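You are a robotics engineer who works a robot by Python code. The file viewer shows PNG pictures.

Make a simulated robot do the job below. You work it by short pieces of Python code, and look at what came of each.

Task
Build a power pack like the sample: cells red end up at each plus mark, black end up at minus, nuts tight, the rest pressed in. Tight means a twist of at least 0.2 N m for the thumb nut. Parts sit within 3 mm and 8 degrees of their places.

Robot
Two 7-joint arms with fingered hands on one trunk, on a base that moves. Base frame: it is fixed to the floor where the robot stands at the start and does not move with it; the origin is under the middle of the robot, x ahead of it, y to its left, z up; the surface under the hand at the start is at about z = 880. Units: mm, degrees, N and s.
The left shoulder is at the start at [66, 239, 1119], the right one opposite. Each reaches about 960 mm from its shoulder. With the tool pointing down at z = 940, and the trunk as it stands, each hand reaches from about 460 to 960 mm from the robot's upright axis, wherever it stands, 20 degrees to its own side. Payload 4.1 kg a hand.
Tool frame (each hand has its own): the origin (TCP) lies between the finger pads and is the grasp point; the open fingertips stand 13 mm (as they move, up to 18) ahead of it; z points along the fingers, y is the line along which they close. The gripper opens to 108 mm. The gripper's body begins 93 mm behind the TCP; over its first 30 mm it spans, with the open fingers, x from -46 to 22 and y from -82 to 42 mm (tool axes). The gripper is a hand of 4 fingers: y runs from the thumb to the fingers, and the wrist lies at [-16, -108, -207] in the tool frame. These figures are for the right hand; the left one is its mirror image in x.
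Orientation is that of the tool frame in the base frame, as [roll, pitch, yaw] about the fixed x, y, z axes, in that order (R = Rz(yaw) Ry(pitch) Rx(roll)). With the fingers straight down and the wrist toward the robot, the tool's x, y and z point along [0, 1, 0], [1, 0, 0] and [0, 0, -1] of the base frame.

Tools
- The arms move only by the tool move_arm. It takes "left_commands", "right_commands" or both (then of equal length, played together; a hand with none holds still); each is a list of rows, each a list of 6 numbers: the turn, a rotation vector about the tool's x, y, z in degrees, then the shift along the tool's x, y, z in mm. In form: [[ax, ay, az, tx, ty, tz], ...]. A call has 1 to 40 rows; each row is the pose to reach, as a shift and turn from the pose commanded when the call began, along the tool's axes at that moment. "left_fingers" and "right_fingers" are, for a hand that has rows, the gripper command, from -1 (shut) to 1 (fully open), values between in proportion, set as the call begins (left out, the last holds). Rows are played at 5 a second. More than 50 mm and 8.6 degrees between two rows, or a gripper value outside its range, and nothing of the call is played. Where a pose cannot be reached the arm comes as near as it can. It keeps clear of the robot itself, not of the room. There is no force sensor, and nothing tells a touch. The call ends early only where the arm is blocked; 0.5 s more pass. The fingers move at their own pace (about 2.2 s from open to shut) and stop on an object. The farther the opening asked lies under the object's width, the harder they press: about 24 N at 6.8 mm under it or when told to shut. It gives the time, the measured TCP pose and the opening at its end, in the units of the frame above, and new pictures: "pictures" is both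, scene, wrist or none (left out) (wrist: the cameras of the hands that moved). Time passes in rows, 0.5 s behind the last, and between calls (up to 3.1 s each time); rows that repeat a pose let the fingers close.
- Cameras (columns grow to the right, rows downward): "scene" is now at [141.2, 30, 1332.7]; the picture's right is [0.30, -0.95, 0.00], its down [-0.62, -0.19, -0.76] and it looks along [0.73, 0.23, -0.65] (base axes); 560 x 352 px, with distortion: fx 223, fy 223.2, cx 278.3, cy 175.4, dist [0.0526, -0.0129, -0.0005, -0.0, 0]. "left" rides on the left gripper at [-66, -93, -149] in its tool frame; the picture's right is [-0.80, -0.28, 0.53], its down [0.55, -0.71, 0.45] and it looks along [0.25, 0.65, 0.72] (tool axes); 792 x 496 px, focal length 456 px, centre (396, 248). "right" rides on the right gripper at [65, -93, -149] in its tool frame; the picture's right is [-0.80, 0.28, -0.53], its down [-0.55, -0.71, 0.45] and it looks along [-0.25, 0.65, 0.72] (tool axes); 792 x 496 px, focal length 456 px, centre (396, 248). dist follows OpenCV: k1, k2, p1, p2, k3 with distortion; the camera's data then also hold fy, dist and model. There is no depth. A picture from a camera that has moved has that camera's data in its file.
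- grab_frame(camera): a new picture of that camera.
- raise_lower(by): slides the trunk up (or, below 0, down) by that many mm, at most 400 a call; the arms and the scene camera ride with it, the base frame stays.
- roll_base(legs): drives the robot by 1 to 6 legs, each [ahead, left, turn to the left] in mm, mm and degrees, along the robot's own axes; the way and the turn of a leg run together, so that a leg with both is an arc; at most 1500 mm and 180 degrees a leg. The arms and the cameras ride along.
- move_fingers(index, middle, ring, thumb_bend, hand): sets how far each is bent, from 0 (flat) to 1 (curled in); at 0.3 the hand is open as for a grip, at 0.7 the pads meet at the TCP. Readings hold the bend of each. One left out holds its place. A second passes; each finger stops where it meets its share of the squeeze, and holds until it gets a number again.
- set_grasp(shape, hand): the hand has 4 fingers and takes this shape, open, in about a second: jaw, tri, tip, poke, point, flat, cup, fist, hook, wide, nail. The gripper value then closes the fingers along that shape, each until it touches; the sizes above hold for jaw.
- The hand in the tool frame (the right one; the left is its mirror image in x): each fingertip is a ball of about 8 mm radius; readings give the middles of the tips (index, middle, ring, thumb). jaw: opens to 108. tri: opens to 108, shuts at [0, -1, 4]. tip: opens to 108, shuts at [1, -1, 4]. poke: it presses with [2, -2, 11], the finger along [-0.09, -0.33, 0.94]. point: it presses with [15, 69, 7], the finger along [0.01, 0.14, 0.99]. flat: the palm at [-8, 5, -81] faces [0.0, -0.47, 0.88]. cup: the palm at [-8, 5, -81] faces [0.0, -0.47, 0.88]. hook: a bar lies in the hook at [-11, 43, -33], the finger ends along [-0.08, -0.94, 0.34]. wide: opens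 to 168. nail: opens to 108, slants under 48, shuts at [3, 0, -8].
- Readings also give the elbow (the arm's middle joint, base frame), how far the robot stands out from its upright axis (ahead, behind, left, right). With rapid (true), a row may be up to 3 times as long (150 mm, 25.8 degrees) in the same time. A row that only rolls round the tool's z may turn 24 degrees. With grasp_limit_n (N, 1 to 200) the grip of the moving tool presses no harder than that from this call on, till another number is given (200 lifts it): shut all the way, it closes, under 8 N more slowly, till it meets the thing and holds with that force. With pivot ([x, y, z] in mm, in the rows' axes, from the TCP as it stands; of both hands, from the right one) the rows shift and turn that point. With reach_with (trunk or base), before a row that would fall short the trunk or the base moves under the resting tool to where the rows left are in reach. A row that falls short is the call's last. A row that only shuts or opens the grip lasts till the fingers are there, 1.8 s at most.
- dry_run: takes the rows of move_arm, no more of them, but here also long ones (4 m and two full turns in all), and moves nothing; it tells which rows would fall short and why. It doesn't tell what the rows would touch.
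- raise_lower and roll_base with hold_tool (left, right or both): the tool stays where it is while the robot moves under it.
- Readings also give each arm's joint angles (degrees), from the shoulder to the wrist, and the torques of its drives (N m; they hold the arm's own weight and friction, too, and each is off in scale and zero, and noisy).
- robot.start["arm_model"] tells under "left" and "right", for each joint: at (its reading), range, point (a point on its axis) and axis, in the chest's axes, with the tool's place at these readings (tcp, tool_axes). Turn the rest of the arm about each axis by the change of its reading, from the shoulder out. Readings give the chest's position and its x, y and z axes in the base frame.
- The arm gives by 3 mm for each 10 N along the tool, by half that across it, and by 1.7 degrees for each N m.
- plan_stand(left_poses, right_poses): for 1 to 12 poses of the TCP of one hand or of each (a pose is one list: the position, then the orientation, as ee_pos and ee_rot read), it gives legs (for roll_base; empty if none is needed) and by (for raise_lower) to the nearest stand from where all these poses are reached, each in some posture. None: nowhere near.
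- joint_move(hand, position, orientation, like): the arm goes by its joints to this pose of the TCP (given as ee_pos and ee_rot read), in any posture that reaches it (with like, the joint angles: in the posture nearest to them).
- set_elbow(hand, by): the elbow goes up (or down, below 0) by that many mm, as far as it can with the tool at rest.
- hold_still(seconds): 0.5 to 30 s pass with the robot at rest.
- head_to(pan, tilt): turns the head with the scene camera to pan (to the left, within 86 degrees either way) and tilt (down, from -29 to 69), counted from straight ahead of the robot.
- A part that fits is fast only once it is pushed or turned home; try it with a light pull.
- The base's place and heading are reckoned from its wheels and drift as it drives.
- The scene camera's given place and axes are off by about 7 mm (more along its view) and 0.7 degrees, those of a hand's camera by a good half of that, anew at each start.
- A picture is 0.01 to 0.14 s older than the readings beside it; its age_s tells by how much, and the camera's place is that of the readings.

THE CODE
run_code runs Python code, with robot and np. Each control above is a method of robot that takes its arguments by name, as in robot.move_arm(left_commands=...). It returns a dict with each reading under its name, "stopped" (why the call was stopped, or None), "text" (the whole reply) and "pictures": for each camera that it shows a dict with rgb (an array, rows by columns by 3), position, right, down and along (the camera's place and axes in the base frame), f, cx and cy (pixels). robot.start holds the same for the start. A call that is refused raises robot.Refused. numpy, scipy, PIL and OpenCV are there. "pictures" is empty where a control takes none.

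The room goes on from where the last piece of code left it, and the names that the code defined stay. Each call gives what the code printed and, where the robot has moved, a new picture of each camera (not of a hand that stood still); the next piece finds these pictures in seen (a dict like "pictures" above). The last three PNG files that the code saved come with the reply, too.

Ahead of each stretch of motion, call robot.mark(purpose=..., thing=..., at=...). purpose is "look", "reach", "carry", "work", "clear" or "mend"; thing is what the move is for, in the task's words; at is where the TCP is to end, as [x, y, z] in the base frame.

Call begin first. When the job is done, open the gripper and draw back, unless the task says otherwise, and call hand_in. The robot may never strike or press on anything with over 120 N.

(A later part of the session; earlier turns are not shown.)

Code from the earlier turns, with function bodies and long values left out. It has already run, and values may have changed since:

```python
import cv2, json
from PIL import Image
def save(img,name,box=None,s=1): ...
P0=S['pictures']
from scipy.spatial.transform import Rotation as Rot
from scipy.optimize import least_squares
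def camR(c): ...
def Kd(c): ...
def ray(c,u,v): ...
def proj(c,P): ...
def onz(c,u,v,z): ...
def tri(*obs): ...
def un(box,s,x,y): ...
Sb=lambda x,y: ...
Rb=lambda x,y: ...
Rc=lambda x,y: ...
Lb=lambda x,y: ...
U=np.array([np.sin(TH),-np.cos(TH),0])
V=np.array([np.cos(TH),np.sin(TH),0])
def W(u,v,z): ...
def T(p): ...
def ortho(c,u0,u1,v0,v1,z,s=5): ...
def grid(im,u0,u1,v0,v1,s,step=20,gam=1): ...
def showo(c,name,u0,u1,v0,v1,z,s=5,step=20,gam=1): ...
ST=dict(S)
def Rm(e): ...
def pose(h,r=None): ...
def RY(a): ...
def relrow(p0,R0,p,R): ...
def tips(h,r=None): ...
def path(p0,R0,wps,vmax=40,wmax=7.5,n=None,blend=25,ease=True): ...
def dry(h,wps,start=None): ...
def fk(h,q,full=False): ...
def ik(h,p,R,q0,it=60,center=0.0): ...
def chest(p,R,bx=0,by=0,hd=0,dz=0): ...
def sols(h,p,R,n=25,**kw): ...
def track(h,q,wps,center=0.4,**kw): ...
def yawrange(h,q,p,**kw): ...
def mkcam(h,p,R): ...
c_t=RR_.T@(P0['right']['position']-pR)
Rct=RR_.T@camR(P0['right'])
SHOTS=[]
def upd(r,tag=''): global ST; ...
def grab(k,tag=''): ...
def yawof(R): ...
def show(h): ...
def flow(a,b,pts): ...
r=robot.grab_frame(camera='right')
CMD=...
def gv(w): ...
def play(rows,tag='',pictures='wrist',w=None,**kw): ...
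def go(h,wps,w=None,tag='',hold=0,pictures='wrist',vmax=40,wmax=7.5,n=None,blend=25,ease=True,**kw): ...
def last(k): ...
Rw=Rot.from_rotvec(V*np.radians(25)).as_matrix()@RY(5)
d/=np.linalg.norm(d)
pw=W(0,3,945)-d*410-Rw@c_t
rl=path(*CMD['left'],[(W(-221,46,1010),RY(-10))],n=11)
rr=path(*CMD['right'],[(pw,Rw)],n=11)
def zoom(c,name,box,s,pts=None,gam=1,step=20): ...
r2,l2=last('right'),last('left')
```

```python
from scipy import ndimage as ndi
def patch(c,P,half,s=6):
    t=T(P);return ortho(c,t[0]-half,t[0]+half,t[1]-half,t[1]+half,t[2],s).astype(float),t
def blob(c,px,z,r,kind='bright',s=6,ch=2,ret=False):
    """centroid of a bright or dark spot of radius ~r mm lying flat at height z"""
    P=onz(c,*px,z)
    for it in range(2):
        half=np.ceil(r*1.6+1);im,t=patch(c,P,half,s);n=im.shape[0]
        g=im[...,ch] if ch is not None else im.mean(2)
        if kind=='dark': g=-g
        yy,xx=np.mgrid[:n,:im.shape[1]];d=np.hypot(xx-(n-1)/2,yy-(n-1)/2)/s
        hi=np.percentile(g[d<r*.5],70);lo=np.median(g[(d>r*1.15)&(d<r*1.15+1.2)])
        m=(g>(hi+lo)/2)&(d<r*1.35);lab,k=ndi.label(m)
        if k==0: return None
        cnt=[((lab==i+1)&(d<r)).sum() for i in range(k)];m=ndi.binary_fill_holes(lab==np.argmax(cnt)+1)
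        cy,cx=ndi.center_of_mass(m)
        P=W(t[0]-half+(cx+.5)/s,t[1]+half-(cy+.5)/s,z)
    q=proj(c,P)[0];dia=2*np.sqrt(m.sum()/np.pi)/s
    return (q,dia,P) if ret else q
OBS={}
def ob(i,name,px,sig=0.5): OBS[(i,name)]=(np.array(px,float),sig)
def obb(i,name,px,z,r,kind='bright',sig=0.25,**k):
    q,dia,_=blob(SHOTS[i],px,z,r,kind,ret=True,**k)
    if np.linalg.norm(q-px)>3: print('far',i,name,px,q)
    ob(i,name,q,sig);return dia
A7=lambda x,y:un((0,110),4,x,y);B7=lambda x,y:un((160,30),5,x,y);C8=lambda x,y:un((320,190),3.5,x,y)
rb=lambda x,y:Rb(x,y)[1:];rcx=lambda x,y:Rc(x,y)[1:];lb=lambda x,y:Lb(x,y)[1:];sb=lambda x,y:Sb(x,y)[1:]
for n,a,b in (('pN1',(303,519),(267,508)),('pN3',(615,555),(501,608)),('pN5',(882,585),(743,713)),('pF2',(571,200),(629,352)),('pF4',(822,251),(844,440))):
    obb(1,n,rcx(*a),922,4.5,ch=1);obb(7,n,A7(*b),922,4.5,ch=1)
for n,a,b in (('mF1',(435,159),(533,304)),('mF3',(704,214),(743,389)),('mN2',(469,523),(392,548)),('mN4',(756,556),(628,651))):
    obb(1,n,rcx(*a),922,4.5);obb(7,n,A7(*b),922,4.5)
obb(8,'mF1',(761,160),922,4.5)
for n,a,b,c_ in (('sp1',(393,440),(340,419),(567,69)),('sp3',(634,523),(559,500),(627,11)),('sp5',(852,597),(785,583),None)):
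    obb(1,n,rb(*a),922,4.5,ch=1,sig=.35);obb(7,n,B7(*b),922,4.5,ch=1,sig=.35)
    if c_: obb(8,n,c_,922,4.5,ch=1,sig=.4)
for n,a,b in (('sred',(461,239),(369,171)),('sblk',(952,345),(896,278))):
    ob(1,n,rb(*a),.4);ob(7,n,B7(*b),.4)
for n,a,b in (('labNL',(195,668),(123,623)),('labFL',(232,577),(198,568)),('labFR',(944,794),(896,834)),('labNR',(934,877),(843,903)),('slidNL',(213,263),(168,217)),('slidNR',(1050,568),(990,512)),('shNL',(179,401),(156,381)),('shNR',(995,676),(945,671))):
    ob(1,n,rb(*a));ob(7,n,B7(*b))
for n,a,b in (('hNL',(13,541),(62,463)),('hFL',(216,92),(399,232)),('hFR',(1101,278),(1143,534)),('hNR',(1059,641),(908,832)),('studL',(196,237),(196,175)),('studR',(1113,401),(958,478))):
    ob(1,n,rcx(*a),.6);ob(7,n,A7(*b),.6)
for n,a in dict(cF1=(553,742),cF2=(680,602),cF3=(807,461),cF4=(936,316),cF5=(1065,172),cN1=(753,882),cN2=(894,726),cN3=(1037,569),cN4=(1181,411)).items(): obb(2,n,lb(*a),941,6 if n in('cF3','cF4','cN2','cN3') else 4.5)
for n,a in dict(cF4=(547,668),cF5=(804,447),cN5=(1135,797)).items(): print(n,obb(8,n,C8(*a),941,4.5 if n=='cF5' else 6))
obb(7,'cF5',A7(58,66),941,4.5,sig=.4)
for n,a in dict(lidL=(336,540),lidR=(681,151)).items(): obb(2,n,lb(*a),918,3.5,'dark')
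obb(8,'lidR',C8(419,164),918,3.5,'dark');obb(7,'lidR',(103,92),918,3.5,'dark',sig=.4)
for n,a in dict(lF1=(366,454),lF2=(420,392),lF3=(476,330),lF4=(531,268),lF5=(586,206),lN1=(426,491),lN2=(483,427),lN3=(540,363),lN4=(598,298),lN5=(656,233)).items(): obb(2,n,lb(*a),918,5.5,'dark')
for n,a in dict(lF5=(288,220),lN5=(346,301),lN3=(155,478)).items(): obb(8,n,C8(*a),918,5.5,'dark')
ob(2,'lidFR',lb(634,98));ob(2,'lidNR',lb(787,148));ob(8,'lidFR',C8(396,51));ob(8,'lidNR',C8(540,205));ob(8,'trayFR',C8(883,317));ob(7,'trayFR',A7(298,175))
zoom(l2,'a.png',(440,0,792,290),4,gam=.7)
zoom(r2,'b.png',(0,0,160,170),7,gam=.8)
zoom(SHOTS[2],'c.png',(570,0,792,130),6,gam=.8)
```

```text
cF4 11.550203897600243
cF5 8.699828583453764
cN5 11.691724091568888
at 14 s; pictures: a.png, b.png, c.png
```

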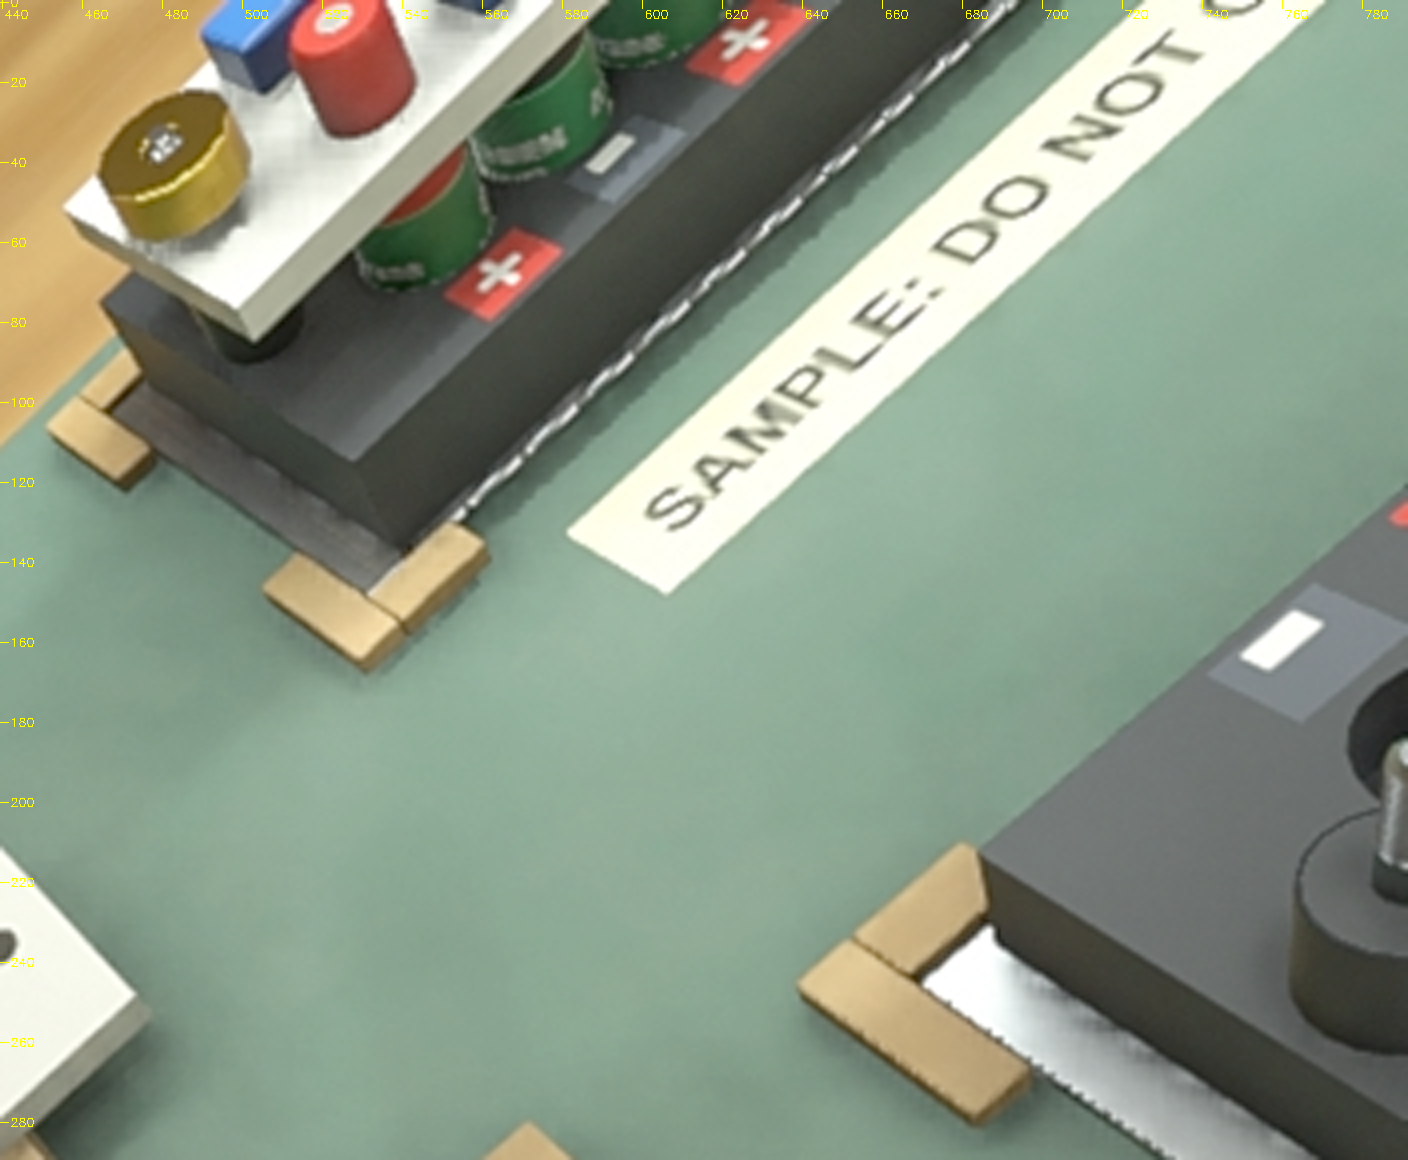

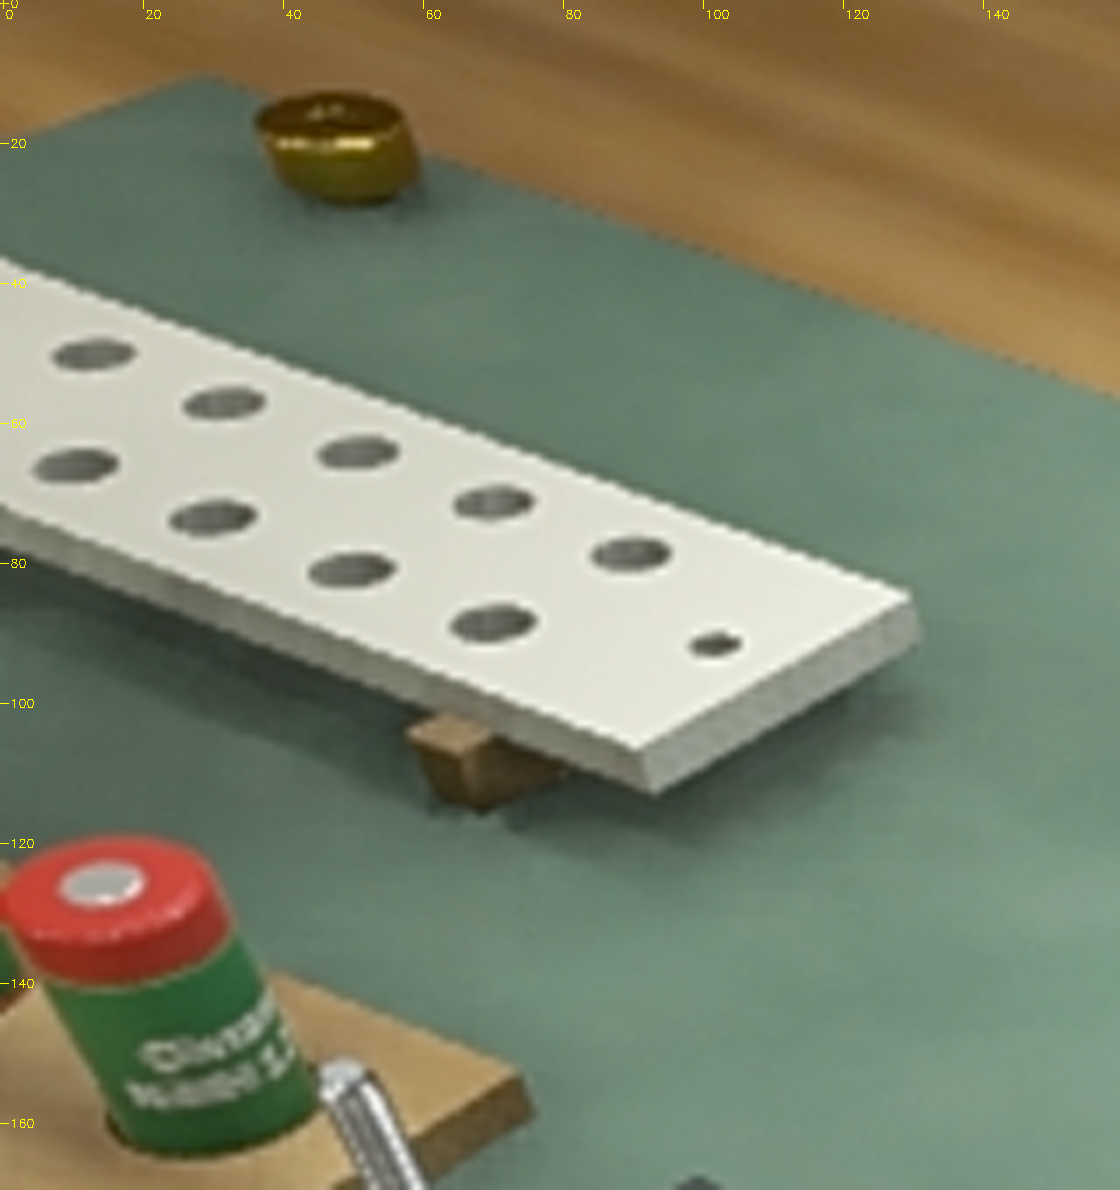

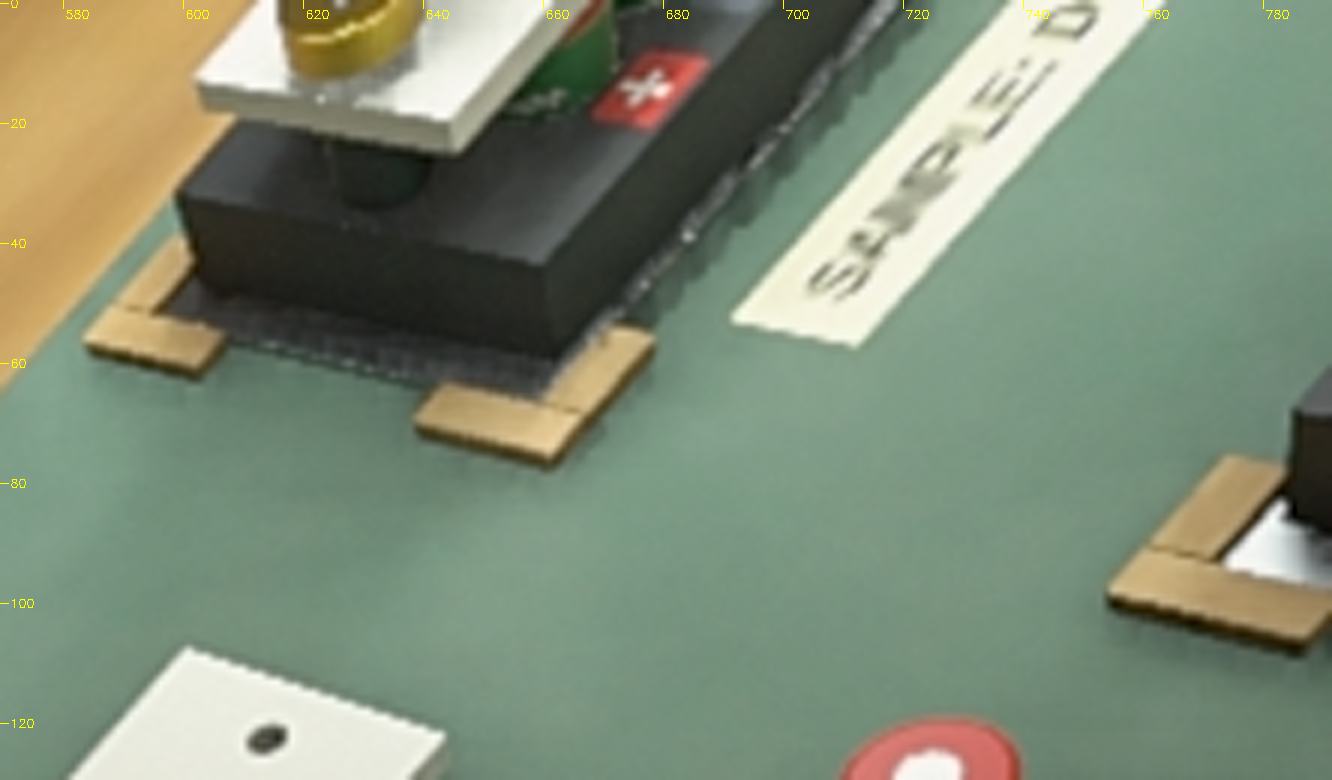

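```python
A8=lambda x,y:un((440,0),4,x,y);B7b=lambda x,y:un((0,0),7,x,y);C2=lambda x,y:un((570,0),6,x,y)
ob(8,'labFL',A8(566,532));ob(8,'labNL',A8(667,595));ob(8,'hFL',A8(979,852));ob(8,'shNL',A8(352,461));ob(8,'slidNL',A8(240,311));ob(8,'sred',A8(333,17),.6)
ob(2,'labFL',C2(729,320));ob(2,'labNL',C2(860,348));ob(2,'shNL',C2(545,264));ob(2,'slidNL',C2(451,123));ob(2,'hFL',C2(1295,413));obb(2,'sp1',C2(649,89),922,4.5,ch=1,sig=.4)
ob(7,'lidFR',B7b(911,594));ob(7,'lidNR',B7b(641,750))
for n,a in dict(lF1=(94,354),lF2=(224,403),lF3=(358,453),lF4=(494,502),lF5=(631,553),lN2=(76,466),lN3=(213,517),lN4=(352,570),lN5=(493,623)).items(): obb(7,n,B7b(*a),918,5.5,'dark',sig=.3)
def fitc(pts,r=None,c0=None):
    c0=pts.mean(0) if c0 is None else c0
    if r is None:
        o=least_squares(lambda x:np.hypot(*(pts-x[:2]).T)-x[2],[*c0,np.hypot(*(pts-c0).T).mean()],loss='cauchy',f_scale=.2);return o.x[:2],o.x[2],o.fun
    o=least_squares(lambda x:np.hypot(*(pts-x).T)-r,c0,loss='cauchy',f_scale=.2);return o.x,r,o.fun
def circ(c,P,r,sign=1,dr=2.0,s=6,fix=False,ang=None,gam=.6,ch=None,dbg=None):
    """edge fit of a level circle near P; sign=+1: brighter outside"""
    P=np.array(P,float);z=P[2]
    for it in range(2):
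        half=np.ceil(r+dr+2);im,t=patch(c,P,half,s);g=(im.mean(2) if ch is None else im@np.array(ch,float));g=np.sign(g)*np.abs(g)**gam;g=ndi.gaussian_filter(g,1.0);n=g.shape[0]
        A=np.radians(np.arange(0,360,4) if ang is None else ang);rs=np.arange(r-dr,r+dr,.08)
        X=(n-1)/2+np.outer(np.cos(A),rs)*s;Y=(n-1)/2-np.outer(np.sin(A),rs)*s
        G=np.gradient(ndi.map_coordinates(g,[Y,X],order=1),axis=1);G=np.abs(G) if sign==0 else G*sign
        k=G.argmax(1);ok=(k>0)&(k<len(rs)-1)&(G.max(1)>.2*np.median(G.max(1)))
        pts=np.c_[np.cos(A)*rs[k],np.sin(A)*rs[k]][ok]
        cc,rr,res=fitc(pts,r if fix else None,np.zeros(2));P=W(t[0]+cc[0],t[1]+cc[1],z)
        if not fix: r=rr
        dr=min(dr,1.3)
    if dbg is not None:
        im=(255*(im/255)**.7).astype(np.uint8).copy()
        for p in pts: cv2.circle(im,(int((n-1)/2+p[0]*s),int((n-1)/2-p[1]*s)),1,(255,0,255),-1)
        dbg.append(im)
    return P,rr,(np.abs(res)<.25).sum()/len(A)
hp1={'F':[(394,271),(540,297),(675,321),(802,343),(921,364)],'N':[(342,410),(497,430),(641,450),(774,469),(900,487)]}
hp7={'F':[(451,368),(559,412),(669,458),(781,504),(897,551)],'N':[(348,446),(460,493),(575,542),(692,591),(811,642)]}
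for row in 'FN':
    for i in range(5):
        o=[]
        for sid,px in ((1,rcx(*hp1[row][i])),(7,A7(*hp7[row][i]))):
            P,rr,q=circ(SHOTS[sid],onz(SHOTS[sid],*px,922),11.9);ob(sid,f'H{row}{i+1}',proj(SHOTS[sid],P)[0],.25);o+=[round(rr,2),round(q,2)]
        print(row,i,o)
# scene camera
for n,a in dict(pN1=(661,349),pN3=(742,349),pN5=(824,349),pF2=(698,283),pF4=(774,283),cF1=(186,258),cF2=(260,258),cF3=(334,258),cF4=(407,258),cF5=(480,259),cN1=(146,317),cN2=(228,318),cN3=(308,319),cN4=(388,319),cN5=(466,320),lidL=(270,190),lidR=(481,193),sp1=(659,166),sp3=(723,167),sp5=(787,168)).items(): ob(0,n,sb(*a),.5)
NOM={'left':(np.array([-64.8,-93.4,-148.5]),None),'right':(np.array([66.,-93.2,-147.5]),None)}
for h in NOM:
    Ms=[pose(h,c['st'])[1].T@camR(c) for c in SHOTS if c['cam']==h];NOM[h]=(NOM[h][0],Rot.from_matrix(np.array(Ms)).mean().as_matrix())
def toolprior(c):
    h=c['cam'];p,R=pose(h,c['st']);R2=camR(c)@NOM[h][1].T;p2=c['position']-R2@NOM[h][0]
    return (p+p2)/2,Rot.from_matrix(np.array([R,R2])).mean().as_matrix()
def withpose(c,pos,M):
    d=dict(c);d.update(position=pos,right=M[:,0],down=M[:,1],along=M[:,2]);return d
def fproj(c,pos,M,P):
    Q=(P-pos)@M;x=Q[:,0]/Q[:,2];y=Q[:,1]/Q[:,2]
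    if 'dist' in c:
        d=c['dist'];r2=x*x+y*y;k=1+d[0]*r2+d[1]*r2*r2;x,y=x*k+2*d[2]*x*y+d[3]*(r2+2*x*x),y*k+d[2]*(r2+2*y*y)+2*d[3]*x*y
    return np.c_[c['f']*x+c['cx'],c.get('fy',c['f'])*y+c['cy']]
TIPOBS=[('left',[-0.2,27.1,4.1],(386.3,290.3),1.2),('right',[9.0,60.9,3.7],(406,227),2.)]
GROUPS=[['pN1','pN3','pN5','pF2','pF4','mF1','mF3','mN2','mN4','sp1','sp3','sp5','hNL','hFL','hFR','hNR','shNL','shNR']+[f'H{r}{i}' for r in 'FN' for i in range(1,6)],
 ['lidL','lidR','lidFR','lidNR']+[f'l{r}{i}' for r in 'FN' for i in range(1,6)],['labNL','labFL','labFR','labNR'],['studL','studR'],['slidNL','slidNR'],['sred','sblk'],['cF1','cF2','cF5','cN1','cN4'],['cF3','cF4','cN2','cN3','cN5']]
rv=lambda x:Rot.from_rotvec(np.radians(x)).as_matrix()
def BA(verbose=True):
    global PTS,CAL,MOUNT
    names=sorted({n for (i,n) in OBS if sum(1 for k in OBS if k[1]==n)>1});ids=sorted({i for i,n in OBS})
    X0=np.array([tri(*[(SHOTS[i],*OBS[(i,n)][0]) for i in ids if (i,n) in OBS])[0] for n in names])
    ni={n:k for k,n in enumerate(names)}
    per={i:[n for n in names if (i,n) in OBS] for i in ids}
    idx={i:np.array([ni[n] for n in per[i]]) for i in ids};px={i:np.array([OBS[(i,n)][0] for n in per[i]]) for i in ids};sg={i:np.array([OBS[(i,n)][1] for n in per[i]])[:,None] for i in ids}
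    pri={i:(toolprior(SHOTS[i]) if SHOTS[i]['cam']!='scene' else (SHOTS[i]['position'],camR(SHOTS[i]))) for i in ids}
    gi=[[ni[n] for n in g if n in ni] for g in GROUPS]
    def unpack(x):
        m={h:(NOM[h][0]+x[6*k:6*k+3],NOM[h][1]@rv(x[6*k+3:6*k+6])) for k,h in enumerate(('left','right'))}
        cams={}
        for k,i in enumerate(ids):
            d=x[12+6*k:18+6*k];p,R=pri[i];p=p+d[:3];R=rv(d[3:])@R;h=SHOTS[i]['cam']
            cams[i]=(p,R) if h=='scene' else (p+R@m[h][0],R@m[h][1])
        return m,cams,X0+x[12+6*len(ids):].reshape(-1,3)
    def res(x):
        m,cams,X=unpack(x);r=[x[0:3]/3,x[3:6]/.35,x[6:9]/3,x[9:12]/.35]
        for k,i in enumerate(ids):
            d=x[12+6*k:18+6*k];sc_=SHOTS[i]['cam']=='scene'
            r+=[d[:3]/(7 if sc_ else .8),d[3:]/(.7 if sc_ else .12),((fproj(SHOTS[i],*cams[i],X[idx[i]])-px[i])/sg[i]).ravel()]
        for h,tp,q,s_ in TIPOBS: r.append((fproj(P0[h],*m[h],np.array([tp]))[0]-q)/s_)
        for g in gi: r.append((X[g,2]-X[g,2].mean())/.15)
        return np.concatenate(r)
    o=least_squares(res,np.zeros(12+6*len(ids)+X0.size),loss='soft_l1',f_scale=2)
    MOUNT,cams,X=unpack(o.x);PTS=dict(zip(names,X));CAL={i:withpose(SHOTS[i],*cams[i]) for i in ids}
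    if verbose:
        cov=np.linalg.inv(o.jac.T@o.jac);print('mount',o.x[:6],o.x[6:12],'sd',np.sqrt(np.diag(cov))[:12])
        for k,i in enumerate(ids):
            e=fproj(SHOTS[i],*cams[i],X[idx[i]])-px[i];print(i,SHOTS[i]['cam'],o.x[12+6*k:18+6*k],'rms %.2f'%np.sqrt((e**2).mean()),[(n,ee.round(1).tolist()) for n,ee in zip(per[i],e) if np.abs(ee).max()>1])
BA()
for n in PTS: print(n,T(PTS[n]))
```

```text
F 0 [np.float64(12.06), np.float64(0.99), np.float64(11.76), np.float64(0.52)]
F 1 [np.float64(12.07), np.float64(0.92), np.float64(11.83), np.float64(0.7)]
F 2 [np.float64(12.03), np.float64(0.98), np.float64(11.88), np.float64(0.76)]
F 3 [np.float64(11.98), np.float64(0.99), np.float64(11.84), np.float64(0.69)]
F 4 [np.float64(11.89), np.float64(0.84), np.float64(11.9), np.float64(0.64)]
N 0 [np.float64(12.14), np.float64(0.94), np.float64(11.87), np.float64(0.68)]
N 1 [np.float64(12.1), np.float64(0.99), np.float64(11.85), np.float64(0.7)]
N 2 [np.float64(12.06), np.float64(0.97), np.float64(11.9), np.float64(0.82)]
N 3 [np.float64(12.01), np.float64(0.98), np.float64(11.89), np.float64(0.8)]
N 4 [np.float64(11.92), np.float64(0.83), np.float64(11.89), np.float64(0.78)]
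mount [-0.18  0.31  0.97  0.03 -0.13  0.74] [-5.07  5.81  2.9   0.01 -0.03  0.06] sd [0.93 1.13 1.36 0.16 0.15 0.14 1.13 1.44 1.44 0.13 0.16 0.14]
0 scene [-6.25  2.91 10.22 -1.32 -0.35 -0.1 ] rms 0.24 []
1 right [ 0.48 -0.53  0.24  0.01 -0.   -0.  ] rms 0.19 []
2 left [-0.38 -0.06 -0.32  0.06  0.02 -0.01] rms 0.12 []
7 right [-0.17  0.27 -0.2   0.01  0.01  0.01] rms 0.23 [('slidNL', [0.1, 1.1])]
8 left [ 0.16  0.26  0.17 -0.   -0.02 -0.03] rms 0.14 []
HF1 [-47.14  18.6  923.34]
HF2 [-20.1   18.55 923.34]
HF3 [  6.91  18.53 923.32]
HF4 [ 33.96  18.48 923.31]
HF5 [ 61.04  18.39 923.34]
HN1 [-47.24  -8.44 923.35]
HN2 [-20.21  -8.49 923.31]
HN3 [  6.83  -8.54 923.3 ]
HN4 [ 33.87  -8.51 923.31]
HN5 [ 61.06  -8.68 923.35]
cF1 [-372.14   45.5   936.26]
cF2 [-322.38   45.52  936.27]
cF3 [-272.48   45.59  936.41]
cF4 [-222.6    45.61  936.41]
cF5 [-172.79   45.56  936.28]
cN1 [-372.13  -14.44  936.28]
cN2 [-322.31  -14.33  936.41]
cN3 [-272.47  -14.32  936.41]
cN4 [-222.56  -14.2   936.27]
cN5 [-172.91  -14.37  936.4 ]
hFL [-87.76  47.05 923.31]
hFR [101.97  46.51 923.34]
hNL [-87.52 -36.7  923.33]
hNR [102.14 -36.68 923.34]
lF1 [-326.13  168.85  913.2 ]
lF2 [-299.27  168.86  913.21]
lF3 [-272.3   168.89  913.22]
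lF4 [-245.36  168.89  913.23]
lF5 [-218.37  168.99  913.21]
lN2 [-299.23  141.97  913.21]
lN3 [-272.23  141.98  913.23]
lN4 [-245.46  141.95  913.24]
lN5 [-218.44  141.97  913.25]
labFL [-67.52 153.67 893.61]
labFR [102.95 153.31 893.64]
labNL [-67.84 129.21 893.62]
labNR [102.96 128.87 893.65]
lidFR [-177.41  183.39  913.24]
lidL [-355.16  155.28  913.24]
lidNR [-177.07  127.19  913.2 ]
lidR [-189.55  155.49  913.24]
mF1 [-47.15  42.55 923.43]
mF3 [  6.86  42.42 923.39]
mN2 [-20.4  -25.68 923.38]
mN4 [ 33.67 -25.84 923.4 ]
pF2 [-20.18  40.   923.38]
pF4 [ 33.95  39.85 923.4 ]
pN1 [-47.42 -28.09 923.39]
pN3 [  6.68 -28.2  923.4 ]
pN5 [ 60.82 -28.39 923.41]
sblk [ 61.44 228.68 972.21]
shNL [-87.26 173.39 923.28]
shNR [102.07 173.57 923.33]
slidNL [-87.74 187.13 953.69]
slidNR [101.92 189.1  953.56]
sp1 [-46.77 181.73 923.4 ]
sp3 [  7.27 181.84 923.38]
sp5 [ 61.37 181.71 923.37]
sred [-46.82 201.6  972.18]
studL [-75.96   5.25 970.54]
studR [ 89.6    4.93 970.56]
trayFR [-147.85   70.57  900.23]
at 14 s; pictures: none, as the robot has not moved
```

```python
Hs=np.array([PTS[f'H{r}{i}'] for r in 'FN' for i in range(1,6)])
d_=(Hs[4]+Hs[9]-Hs[0]-Hs[5]);TH=np.arctan2(d_[0],-d_[1]);print(np.degrees(TH))
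U=np.array([np.sin(TH),-np.cos(TH),0]);V=np.array([np.cos(TH),np.sin(TH),0]);O=Hs.mean(0)*[1,1,0]
def tool_of(c):
    m=MOUNT[c['cam']];R=camR(c)@m[1].T;return c['position']-R@m[0],R
def cal0(c):
    p,R=toolprior(c);m=MOUNT[c['cam']];return withpose(c,p+R@m[0],R@m[1])
for n in ('cF4','cF5','cN5'): 
    P,rr,q=circ(CAL[8],PTS[n]-[0,0,1],11,sign=0,ang=np.arange(30,200,3));print(n,T(PTS[n]),T(P),rr,q)
pt,Rt=tool_of(CAL[8]);OFF=pt-CMD['left'][0];ROFF=Rt@CMD['left'][1].T
print('off',OFF,Rot.from_matrix(ROFF).as_rotvec(degrees=True))
PIN=np.array([.5,-.5,3.5])
def cmdfor(pinch,R,pin=PIN): return (np.array(pinch)-R@pin-OFF,ROFF.T@R)
robot.mark(purpose='reach',thing='black cell',at=list(PTS['cF4']))
go('left',[cmdfor(PTS['cF4']-[0,0,6],RY(-10))],vmax=25,tag='at cF4')
c=cal0(last('left'));zoom(c,'a.png',(300,230,560,450),5,proj(c,np.vstack([tips('left'),PTS['cF4'],PTS['cF5']])),gam=.7)
```

```text
18.08061529439776
cF4 [-229.58   40.15  936.41] [-229.83   39.68  935.41] 10.816044143506337 0.7192982456140351
cF5 [-179.78   40.2   936.28] [-180.06   39.43  935.28] 10.95611448546579 0.7543859649122807
cN5 [-179.77  -19.73  936.4 ] [-179.77  -19.73  935.4 ] 11.233312946144201 1.0
off [-1.51  0.66  1.58] [ 0.26  0.   -0.34]
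left n=5 t=15.1 cmd [-227.9    41.78  932.33] yaw -9.7 err [-0.09 -1.95 -1.03] [-0.04  0.17  0.08] w=38.9 tips [-0.2, 27.1, 4.1] [1.5, -28.1, 3.1] q [2, 35, -21, 115, 9, -72, 42]
["left joints allow a turn about the tool's z of: [240.0, -110.0]"]
at 15 s; pictures: scene, left, a.png
```

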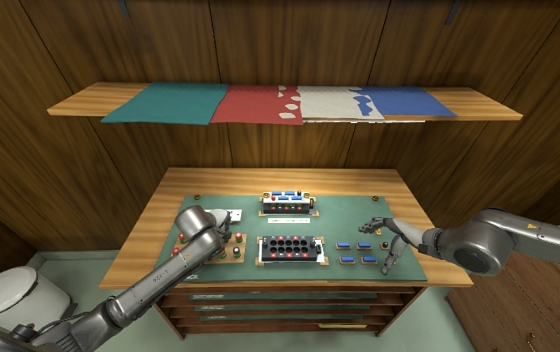

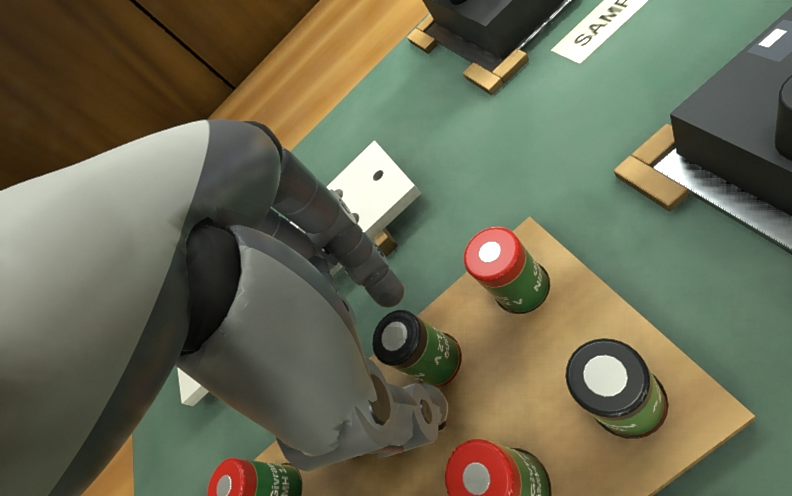

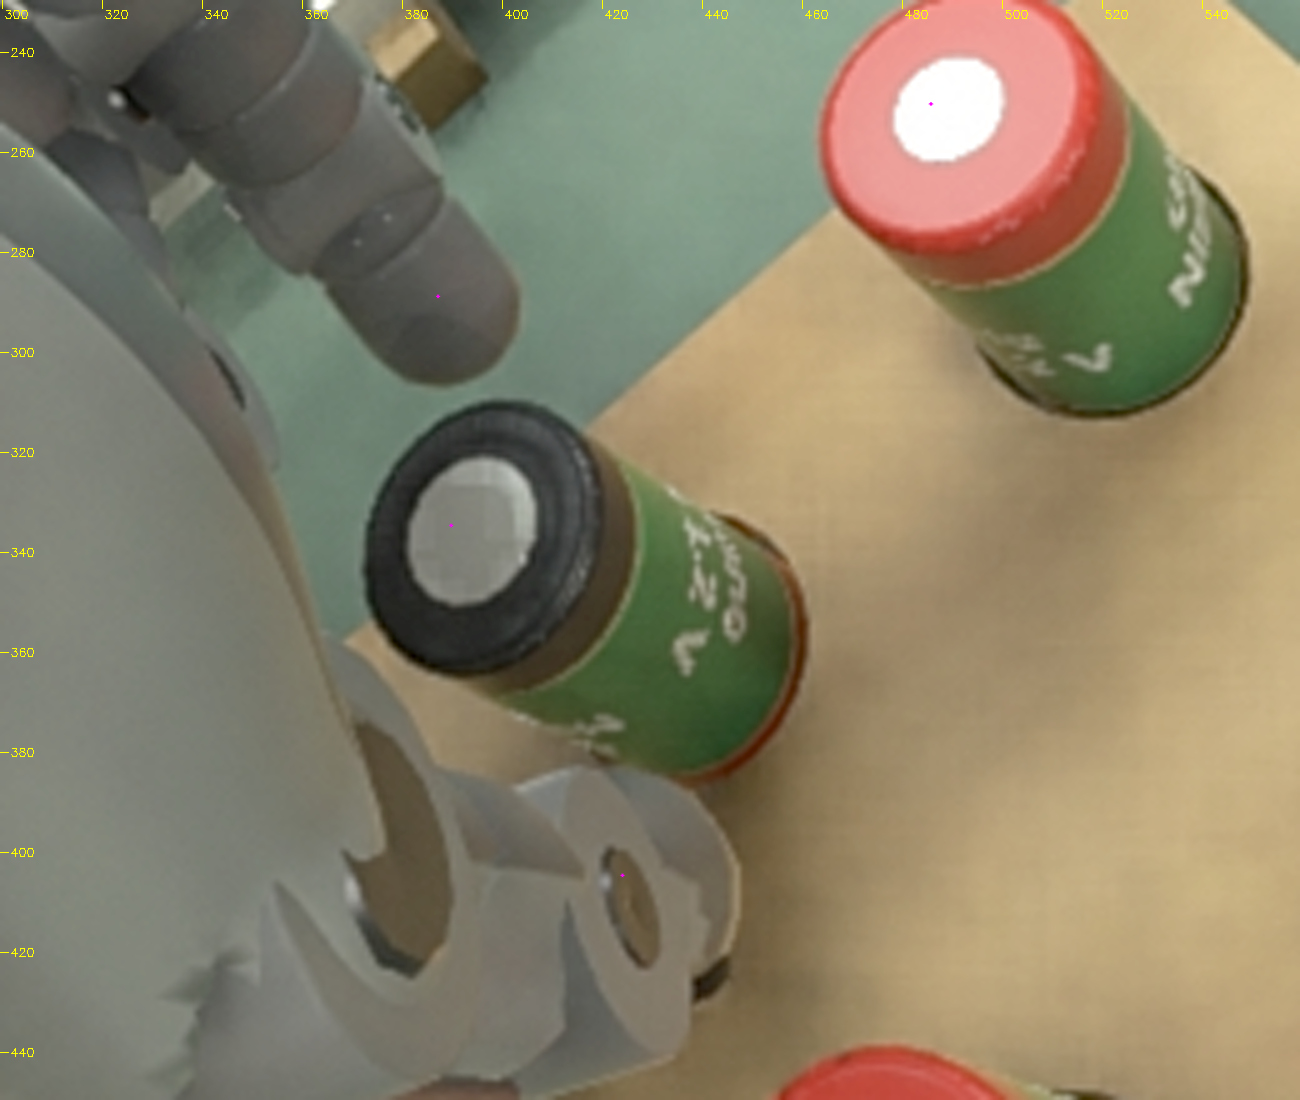

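```python
FEAT={}
for n in ('pN1','pN3','pN5','pF2','pF4','sp1','sp3','sp5'): FEAT[n]=('bright',4.5,1)
for n in ('mF1','mF3','mN2','mN4'): FEAT[n]=('bright',4.5,2)
for n in ('cF1','cF2','cF5','cN1','cN4'): FEAT[n]=('bright',4.4,2)
for n in ('cF3','cF4','cN2','cN3','cN5'): FEAT[n]=('bright',5.8,2)
for n in PTS:
    if n[0]=='l' and n[1] in 'FN': FEAT[n]=('dark',5.5,2)
    if n[0]=='H': FEAT[n]=('hole',11.95,None)
FEAT['lidR']=FEAT['lidL']=('dark',3.5,2)
CORN=['labFL','labNL','labFR','labNR','lidFR','lidNR','trayFR','hFL','hNL','hFR','hNR','shNL','shNR']
def handmask(c):
    m=np.zeros((496,792),np.uint8)
    poly=np.array([(0,180),(150,120),(270,115),(350,195),(410,280),(410,310),(375,320),(385,378),(450,380),(455,445),(300,478),(180,375),(85,496),(0,496)])
    if c['cam']=='right': poly=np.c_[792-poly[:,0],poly[:,1]-15*(poly[:,1]<200)]
    cv2.fillPoly(m,[poly.astype(np.int32)],1);return m
def detect(c,names=None):
    out={};hm=ndi.binary_dilation(handmask(c),iterations=5)
    for n,(kind,r,ch) in FEAT.items():
        if names is not None and n not in names: continue
        P=PTS[n]
        if (P-c['position'])@c['along']<50: continue
        q=proj(c,P)[0];mg=r*c['f']/np.linalg.norm(P-c['position'])+3
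        if not(mg<q[0]<792-mg and mg<q[1]<496-mg) or hm[int(q[1]),int(q[0])]: continue
        try:
            if kind=='hole':
                P2,rr,ql=circ(c,P,r,dr=2.5)
                if ql>.5 and abs(rr-r)<.4: out[n]=proj(c,P2)[0]
            else:
                b=blob(c,q,P[2],r,kind,ch=ch,ret=True)
                exp=2*r if n[0] in 'cl' else (6.3 if n[0] in 'ps' else 6.9)
                if b is not None and abs(b[1]-exp)<.2*exp: out[n]=b[0]
        except Exception as e: pass
    return out
def pnp(c,det,sig=.3,ps=1.2,rs=.15):
    p0,R0=tool_of(c);m=MOUNT[c['cam']];N=list(det);X=np.array([PTS[n] for n in N]);q=np.array([det[n] for n in N])
    def cam(x): R=rv(x[3:])@R0;return p0+x[:3]+R@m[0],R@m[1]
    f=lambda x:np.r_[x[:3]/ps,x[3:]/rs,((fproj(c,*cam(x),X)-q)/sig).ravel()]
    o=least_squares(f,np.zeros(6),loss='cauchy',f_scale=2.5)
    e=fproj(c,*cam(o.x),X)-q
    return withpose(c,*cam(o.x)),dict(zip(N,e)),np.sqrt(np.diag(np.linalg.inv(o.jac.T@o.jac)))
def locate(c,extra=None,add=False,quiet=False):
    cc=cal0(c)
    for it in range(2):
        det=detect(cc);det.update(extra or {})
        cc2,e,sd=pnp(cal0(c),det);cc=cc2
    good={n:det[n] for n in det if np.abs(e[n]).max()<1.2}
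    if add:
        for n in good: ob(c['id'],n,good[n],.3)
    p,R=tool_of(cc);CAL[c['id']]=cc
    if not quiet:
        s=f"loc {c['cam']}#{c['id']} n={len(good)}/{len(det)} rms {np.sqrt(np.mean([e[n]**2 for n in good])):.2f} tool {T(p)} yaw {yawof(R):.2f} sd {sd[:3]}"
        if 'cmd' in c:
            d=p-c['cmd'][c['cam']][0];er=Rot.from_matrix(R@c['cmd'][c['cam']][1].T).as_rotvec(degrees=True);s+=f" tool-cmd {np.array([d@U,d@V,d[2]])} {np.array([er@U,er@V,er[2]])}"
        print(s,list(good),[n for n in det if n not in good])
    return cc
c=last('left');cc=locate(c,extra=dict(lidFR=(374.5,141.5),trayFR=(529,216.5)),add=True)
pt,Rt=tool_of(cc);print('cell top in tool',Rt.T@(PTS['cF4']-pt),'grip pt',Rt.T@(PTS['cF4']-[0,0,6]-pt))
```

```text
loc left#9 n=7/8 rms 0.25 tool [-229.32   40.01  932.89] yaw -9.74 sd [0.09 0.06 0.19] tool-cmd [-1.42 -1.77  0.56] [ 0.08  0.18 -0.08] ['mF1', 'cF5', 'cN4', 'cF4', 'cN5', 'lidR', 'trayFR'] ['lidFR']
cell top in tool [ 0.27  0.09 -3.52] grip pt [0.28 0.09 2.48]
at 15 s; pictures: none, as the robot has not moved
```

```python
play({'left':[CMD['left']]},'closed',w={'left':0},grasp_limit_n=10)
c=last('left');cc=locate(c,extra=dict(trayFR=(529,216.5)))
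zoom(cc,'a.png',(340,270,500,430),7,proj(cc,np.vstack([tool_of(cc)[0]+np.array(ST['left_fingertips'])@tool_of(cc)[1].T,PTS['cF4']])),gam=.7)
```

```text
left n=1 t=16.8 cmd [-227.9    41.78  932.33] yaw -9.7 err [ 0.04 -1.89 -0.73] [0.04 0.06 0.08] w=15.9 tips [0.5, 15.7, 5.0] [0.0, -18.3, 3.1] q [2, 35, -21, 116, 9, -72, 42]
["left joints allow a turn about the tool's z of: [240.0, -110.0]"]
loc left#10 n=6/7 rms 0.41 tool [-229.15   40.12  933.21] yaw -9.75 sd [0.1  0.06 0.22] tool-cmd [-1.25 -1.66  0.88] [ 0.04  0.16 -0.09] ['mF1', 'cF5', 'cN4', 'cN5', 'lidR', 'trayFR'] ['cF4']
at 17 s; pictures: scene, left, a.png
```

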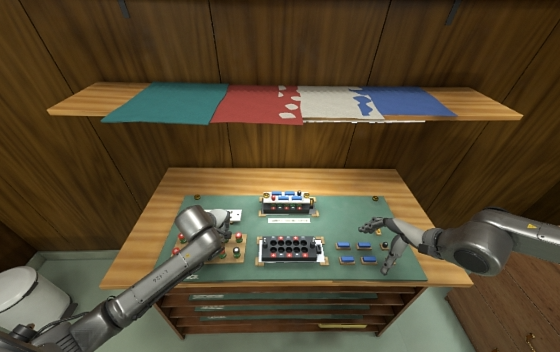

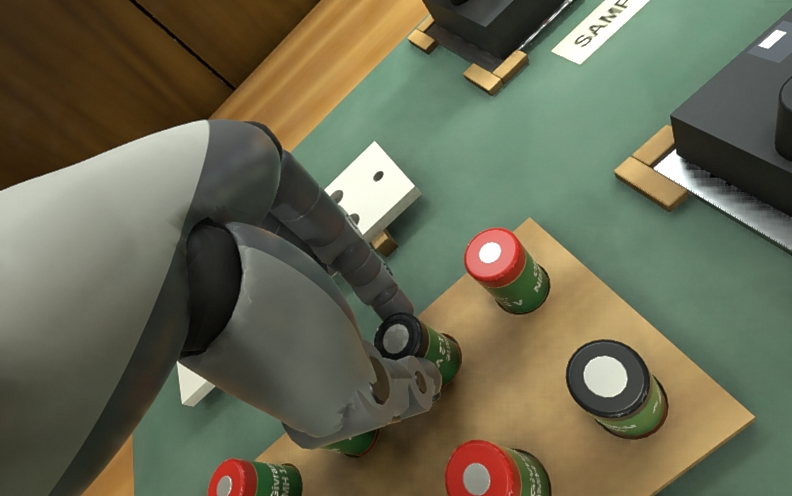

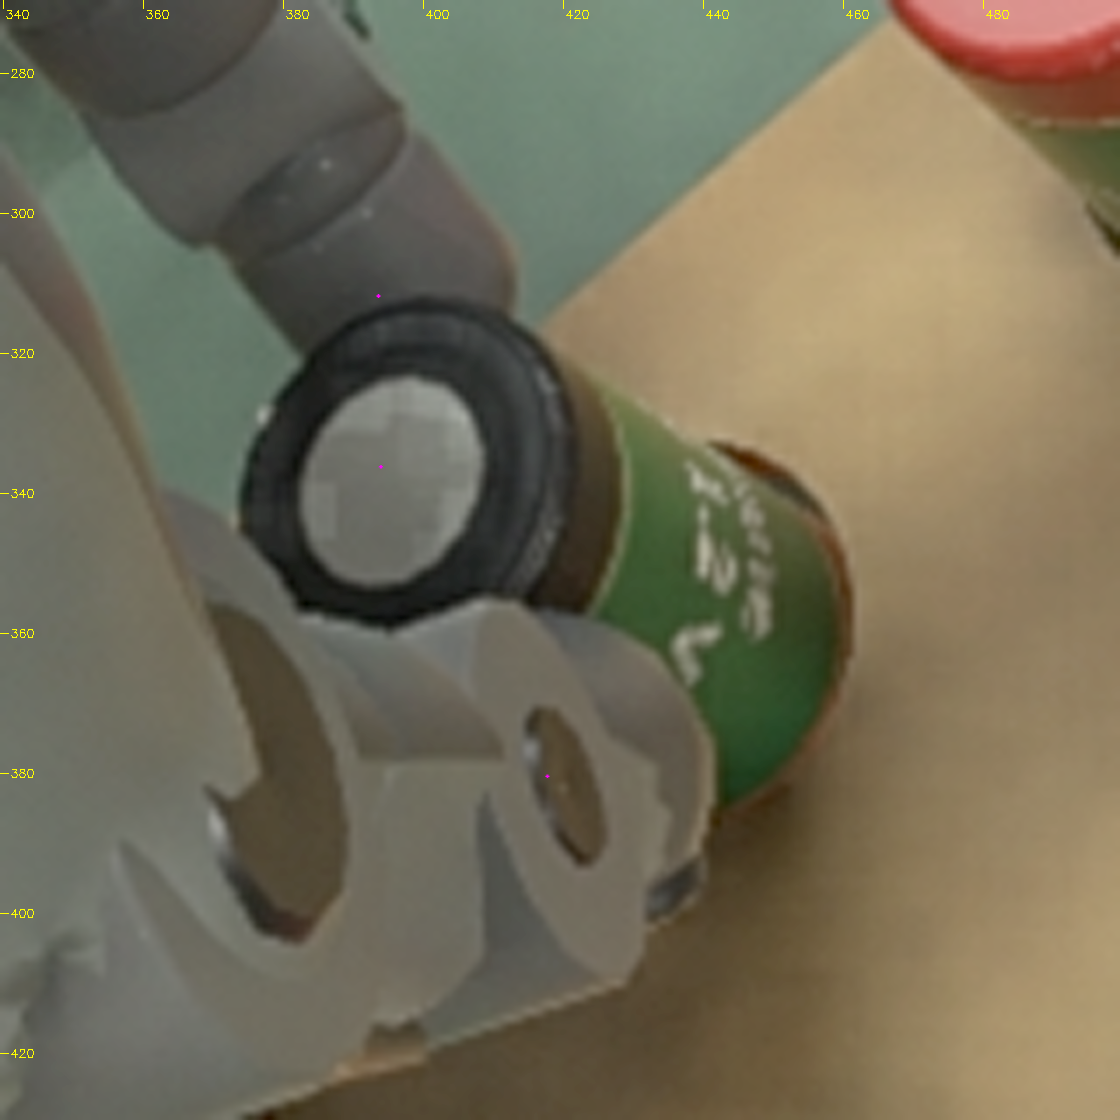

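```python
def setoff(cc):
    global OFF,ROFF
    pt,Rt=tool_of(cc);OFF=pt-CMD[cc['cam']][0];ROFF=Rt@CMD[cc['cam']][1].T
setoff(cc);PIN=np.array([.25,-1.3,3.8])
GONE=set()
def gone(n): FEAT.pop(n,None);GONE.add(n)
gone('cF4')
H=PTS['HF1'];R_=RY(-10)
p0=CMD['left'][0]
hov=cmdfor(np.r_[H[:2],923.3+7+35.5],R_)
robot.mark(purpose='carry',thing='black cell',at=list(hov[0]))
go('left',[(p0+[0,0,85],CMD['left'][1]),(hov[0]+[0,0,48],hov[1]),hov],vmax=32,blend=28,tag='hover F1')
cl=locate(last('left'));cr=locate(grab('right','hover F1'))
zoom(cl,'a.png',(330,230,600,450),5,gam=.6);zoom(cr,'b.png',(20,110,220,270),6,gam=.6)
```

```text
left n=12 t=19.9 cmd [-52.24  15.56 968.42] yaw -9.9 err [ 0.68 -3.04  0.28] [-0.08  0.08 -0.37] w=15.9 tips [0.5, 15.7, 5.0] [0.0, -18.3, 3.1] q [16, 22, -38, 114, -2, -89, 53]
["left joints allow a turn about the tool's z of: [260.0, -60.0]"]
loc left#11 n=23/24 rms 0.12 tool [-52.74  11.71 970.59] yaw -10.25 sd [0.06 0.04 0.12] tool-cmd [-0.5  -3.85  2.16] [-0.1   0.12 -0.35] ['pN1', 'pN3', 'pN5', 'pF2', 'pF4', 'sp3', 'sp5', 'mF3', 'mN2', 'mN4', 'cF5', 'HF2', 'HF3', 'HF4', 'HF5', 'HN1', 'HN2', 'HN3', 'HN4', 'HN5', 'lN2', 'lN3', 'lN4'] ['mF1']
loc right#12 n=23/29 rms 0.17 tool [ 222.39  -94.4  1063.97] yaw 4.61 sd [0.32 0.29 0.46] ['pN1', 'pN3', 'pN5', 'pF2', 'pF4', 'sp1', 'sp3', 'sp5', 'mF1', 'mF3', 'mN2', 'mN4', 'HF1', 'HF2', 'HF3', 'HF4', 'HF5', 'HN1', 'HN2', 'HN3', 'HN4', 'HN5', 'lF4'] ['cF5', 'lF1', 'lF3', 'lN2', 'lN4', 'lN5']
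at 20 s; pictures: scene, left, a.png, b.png
```

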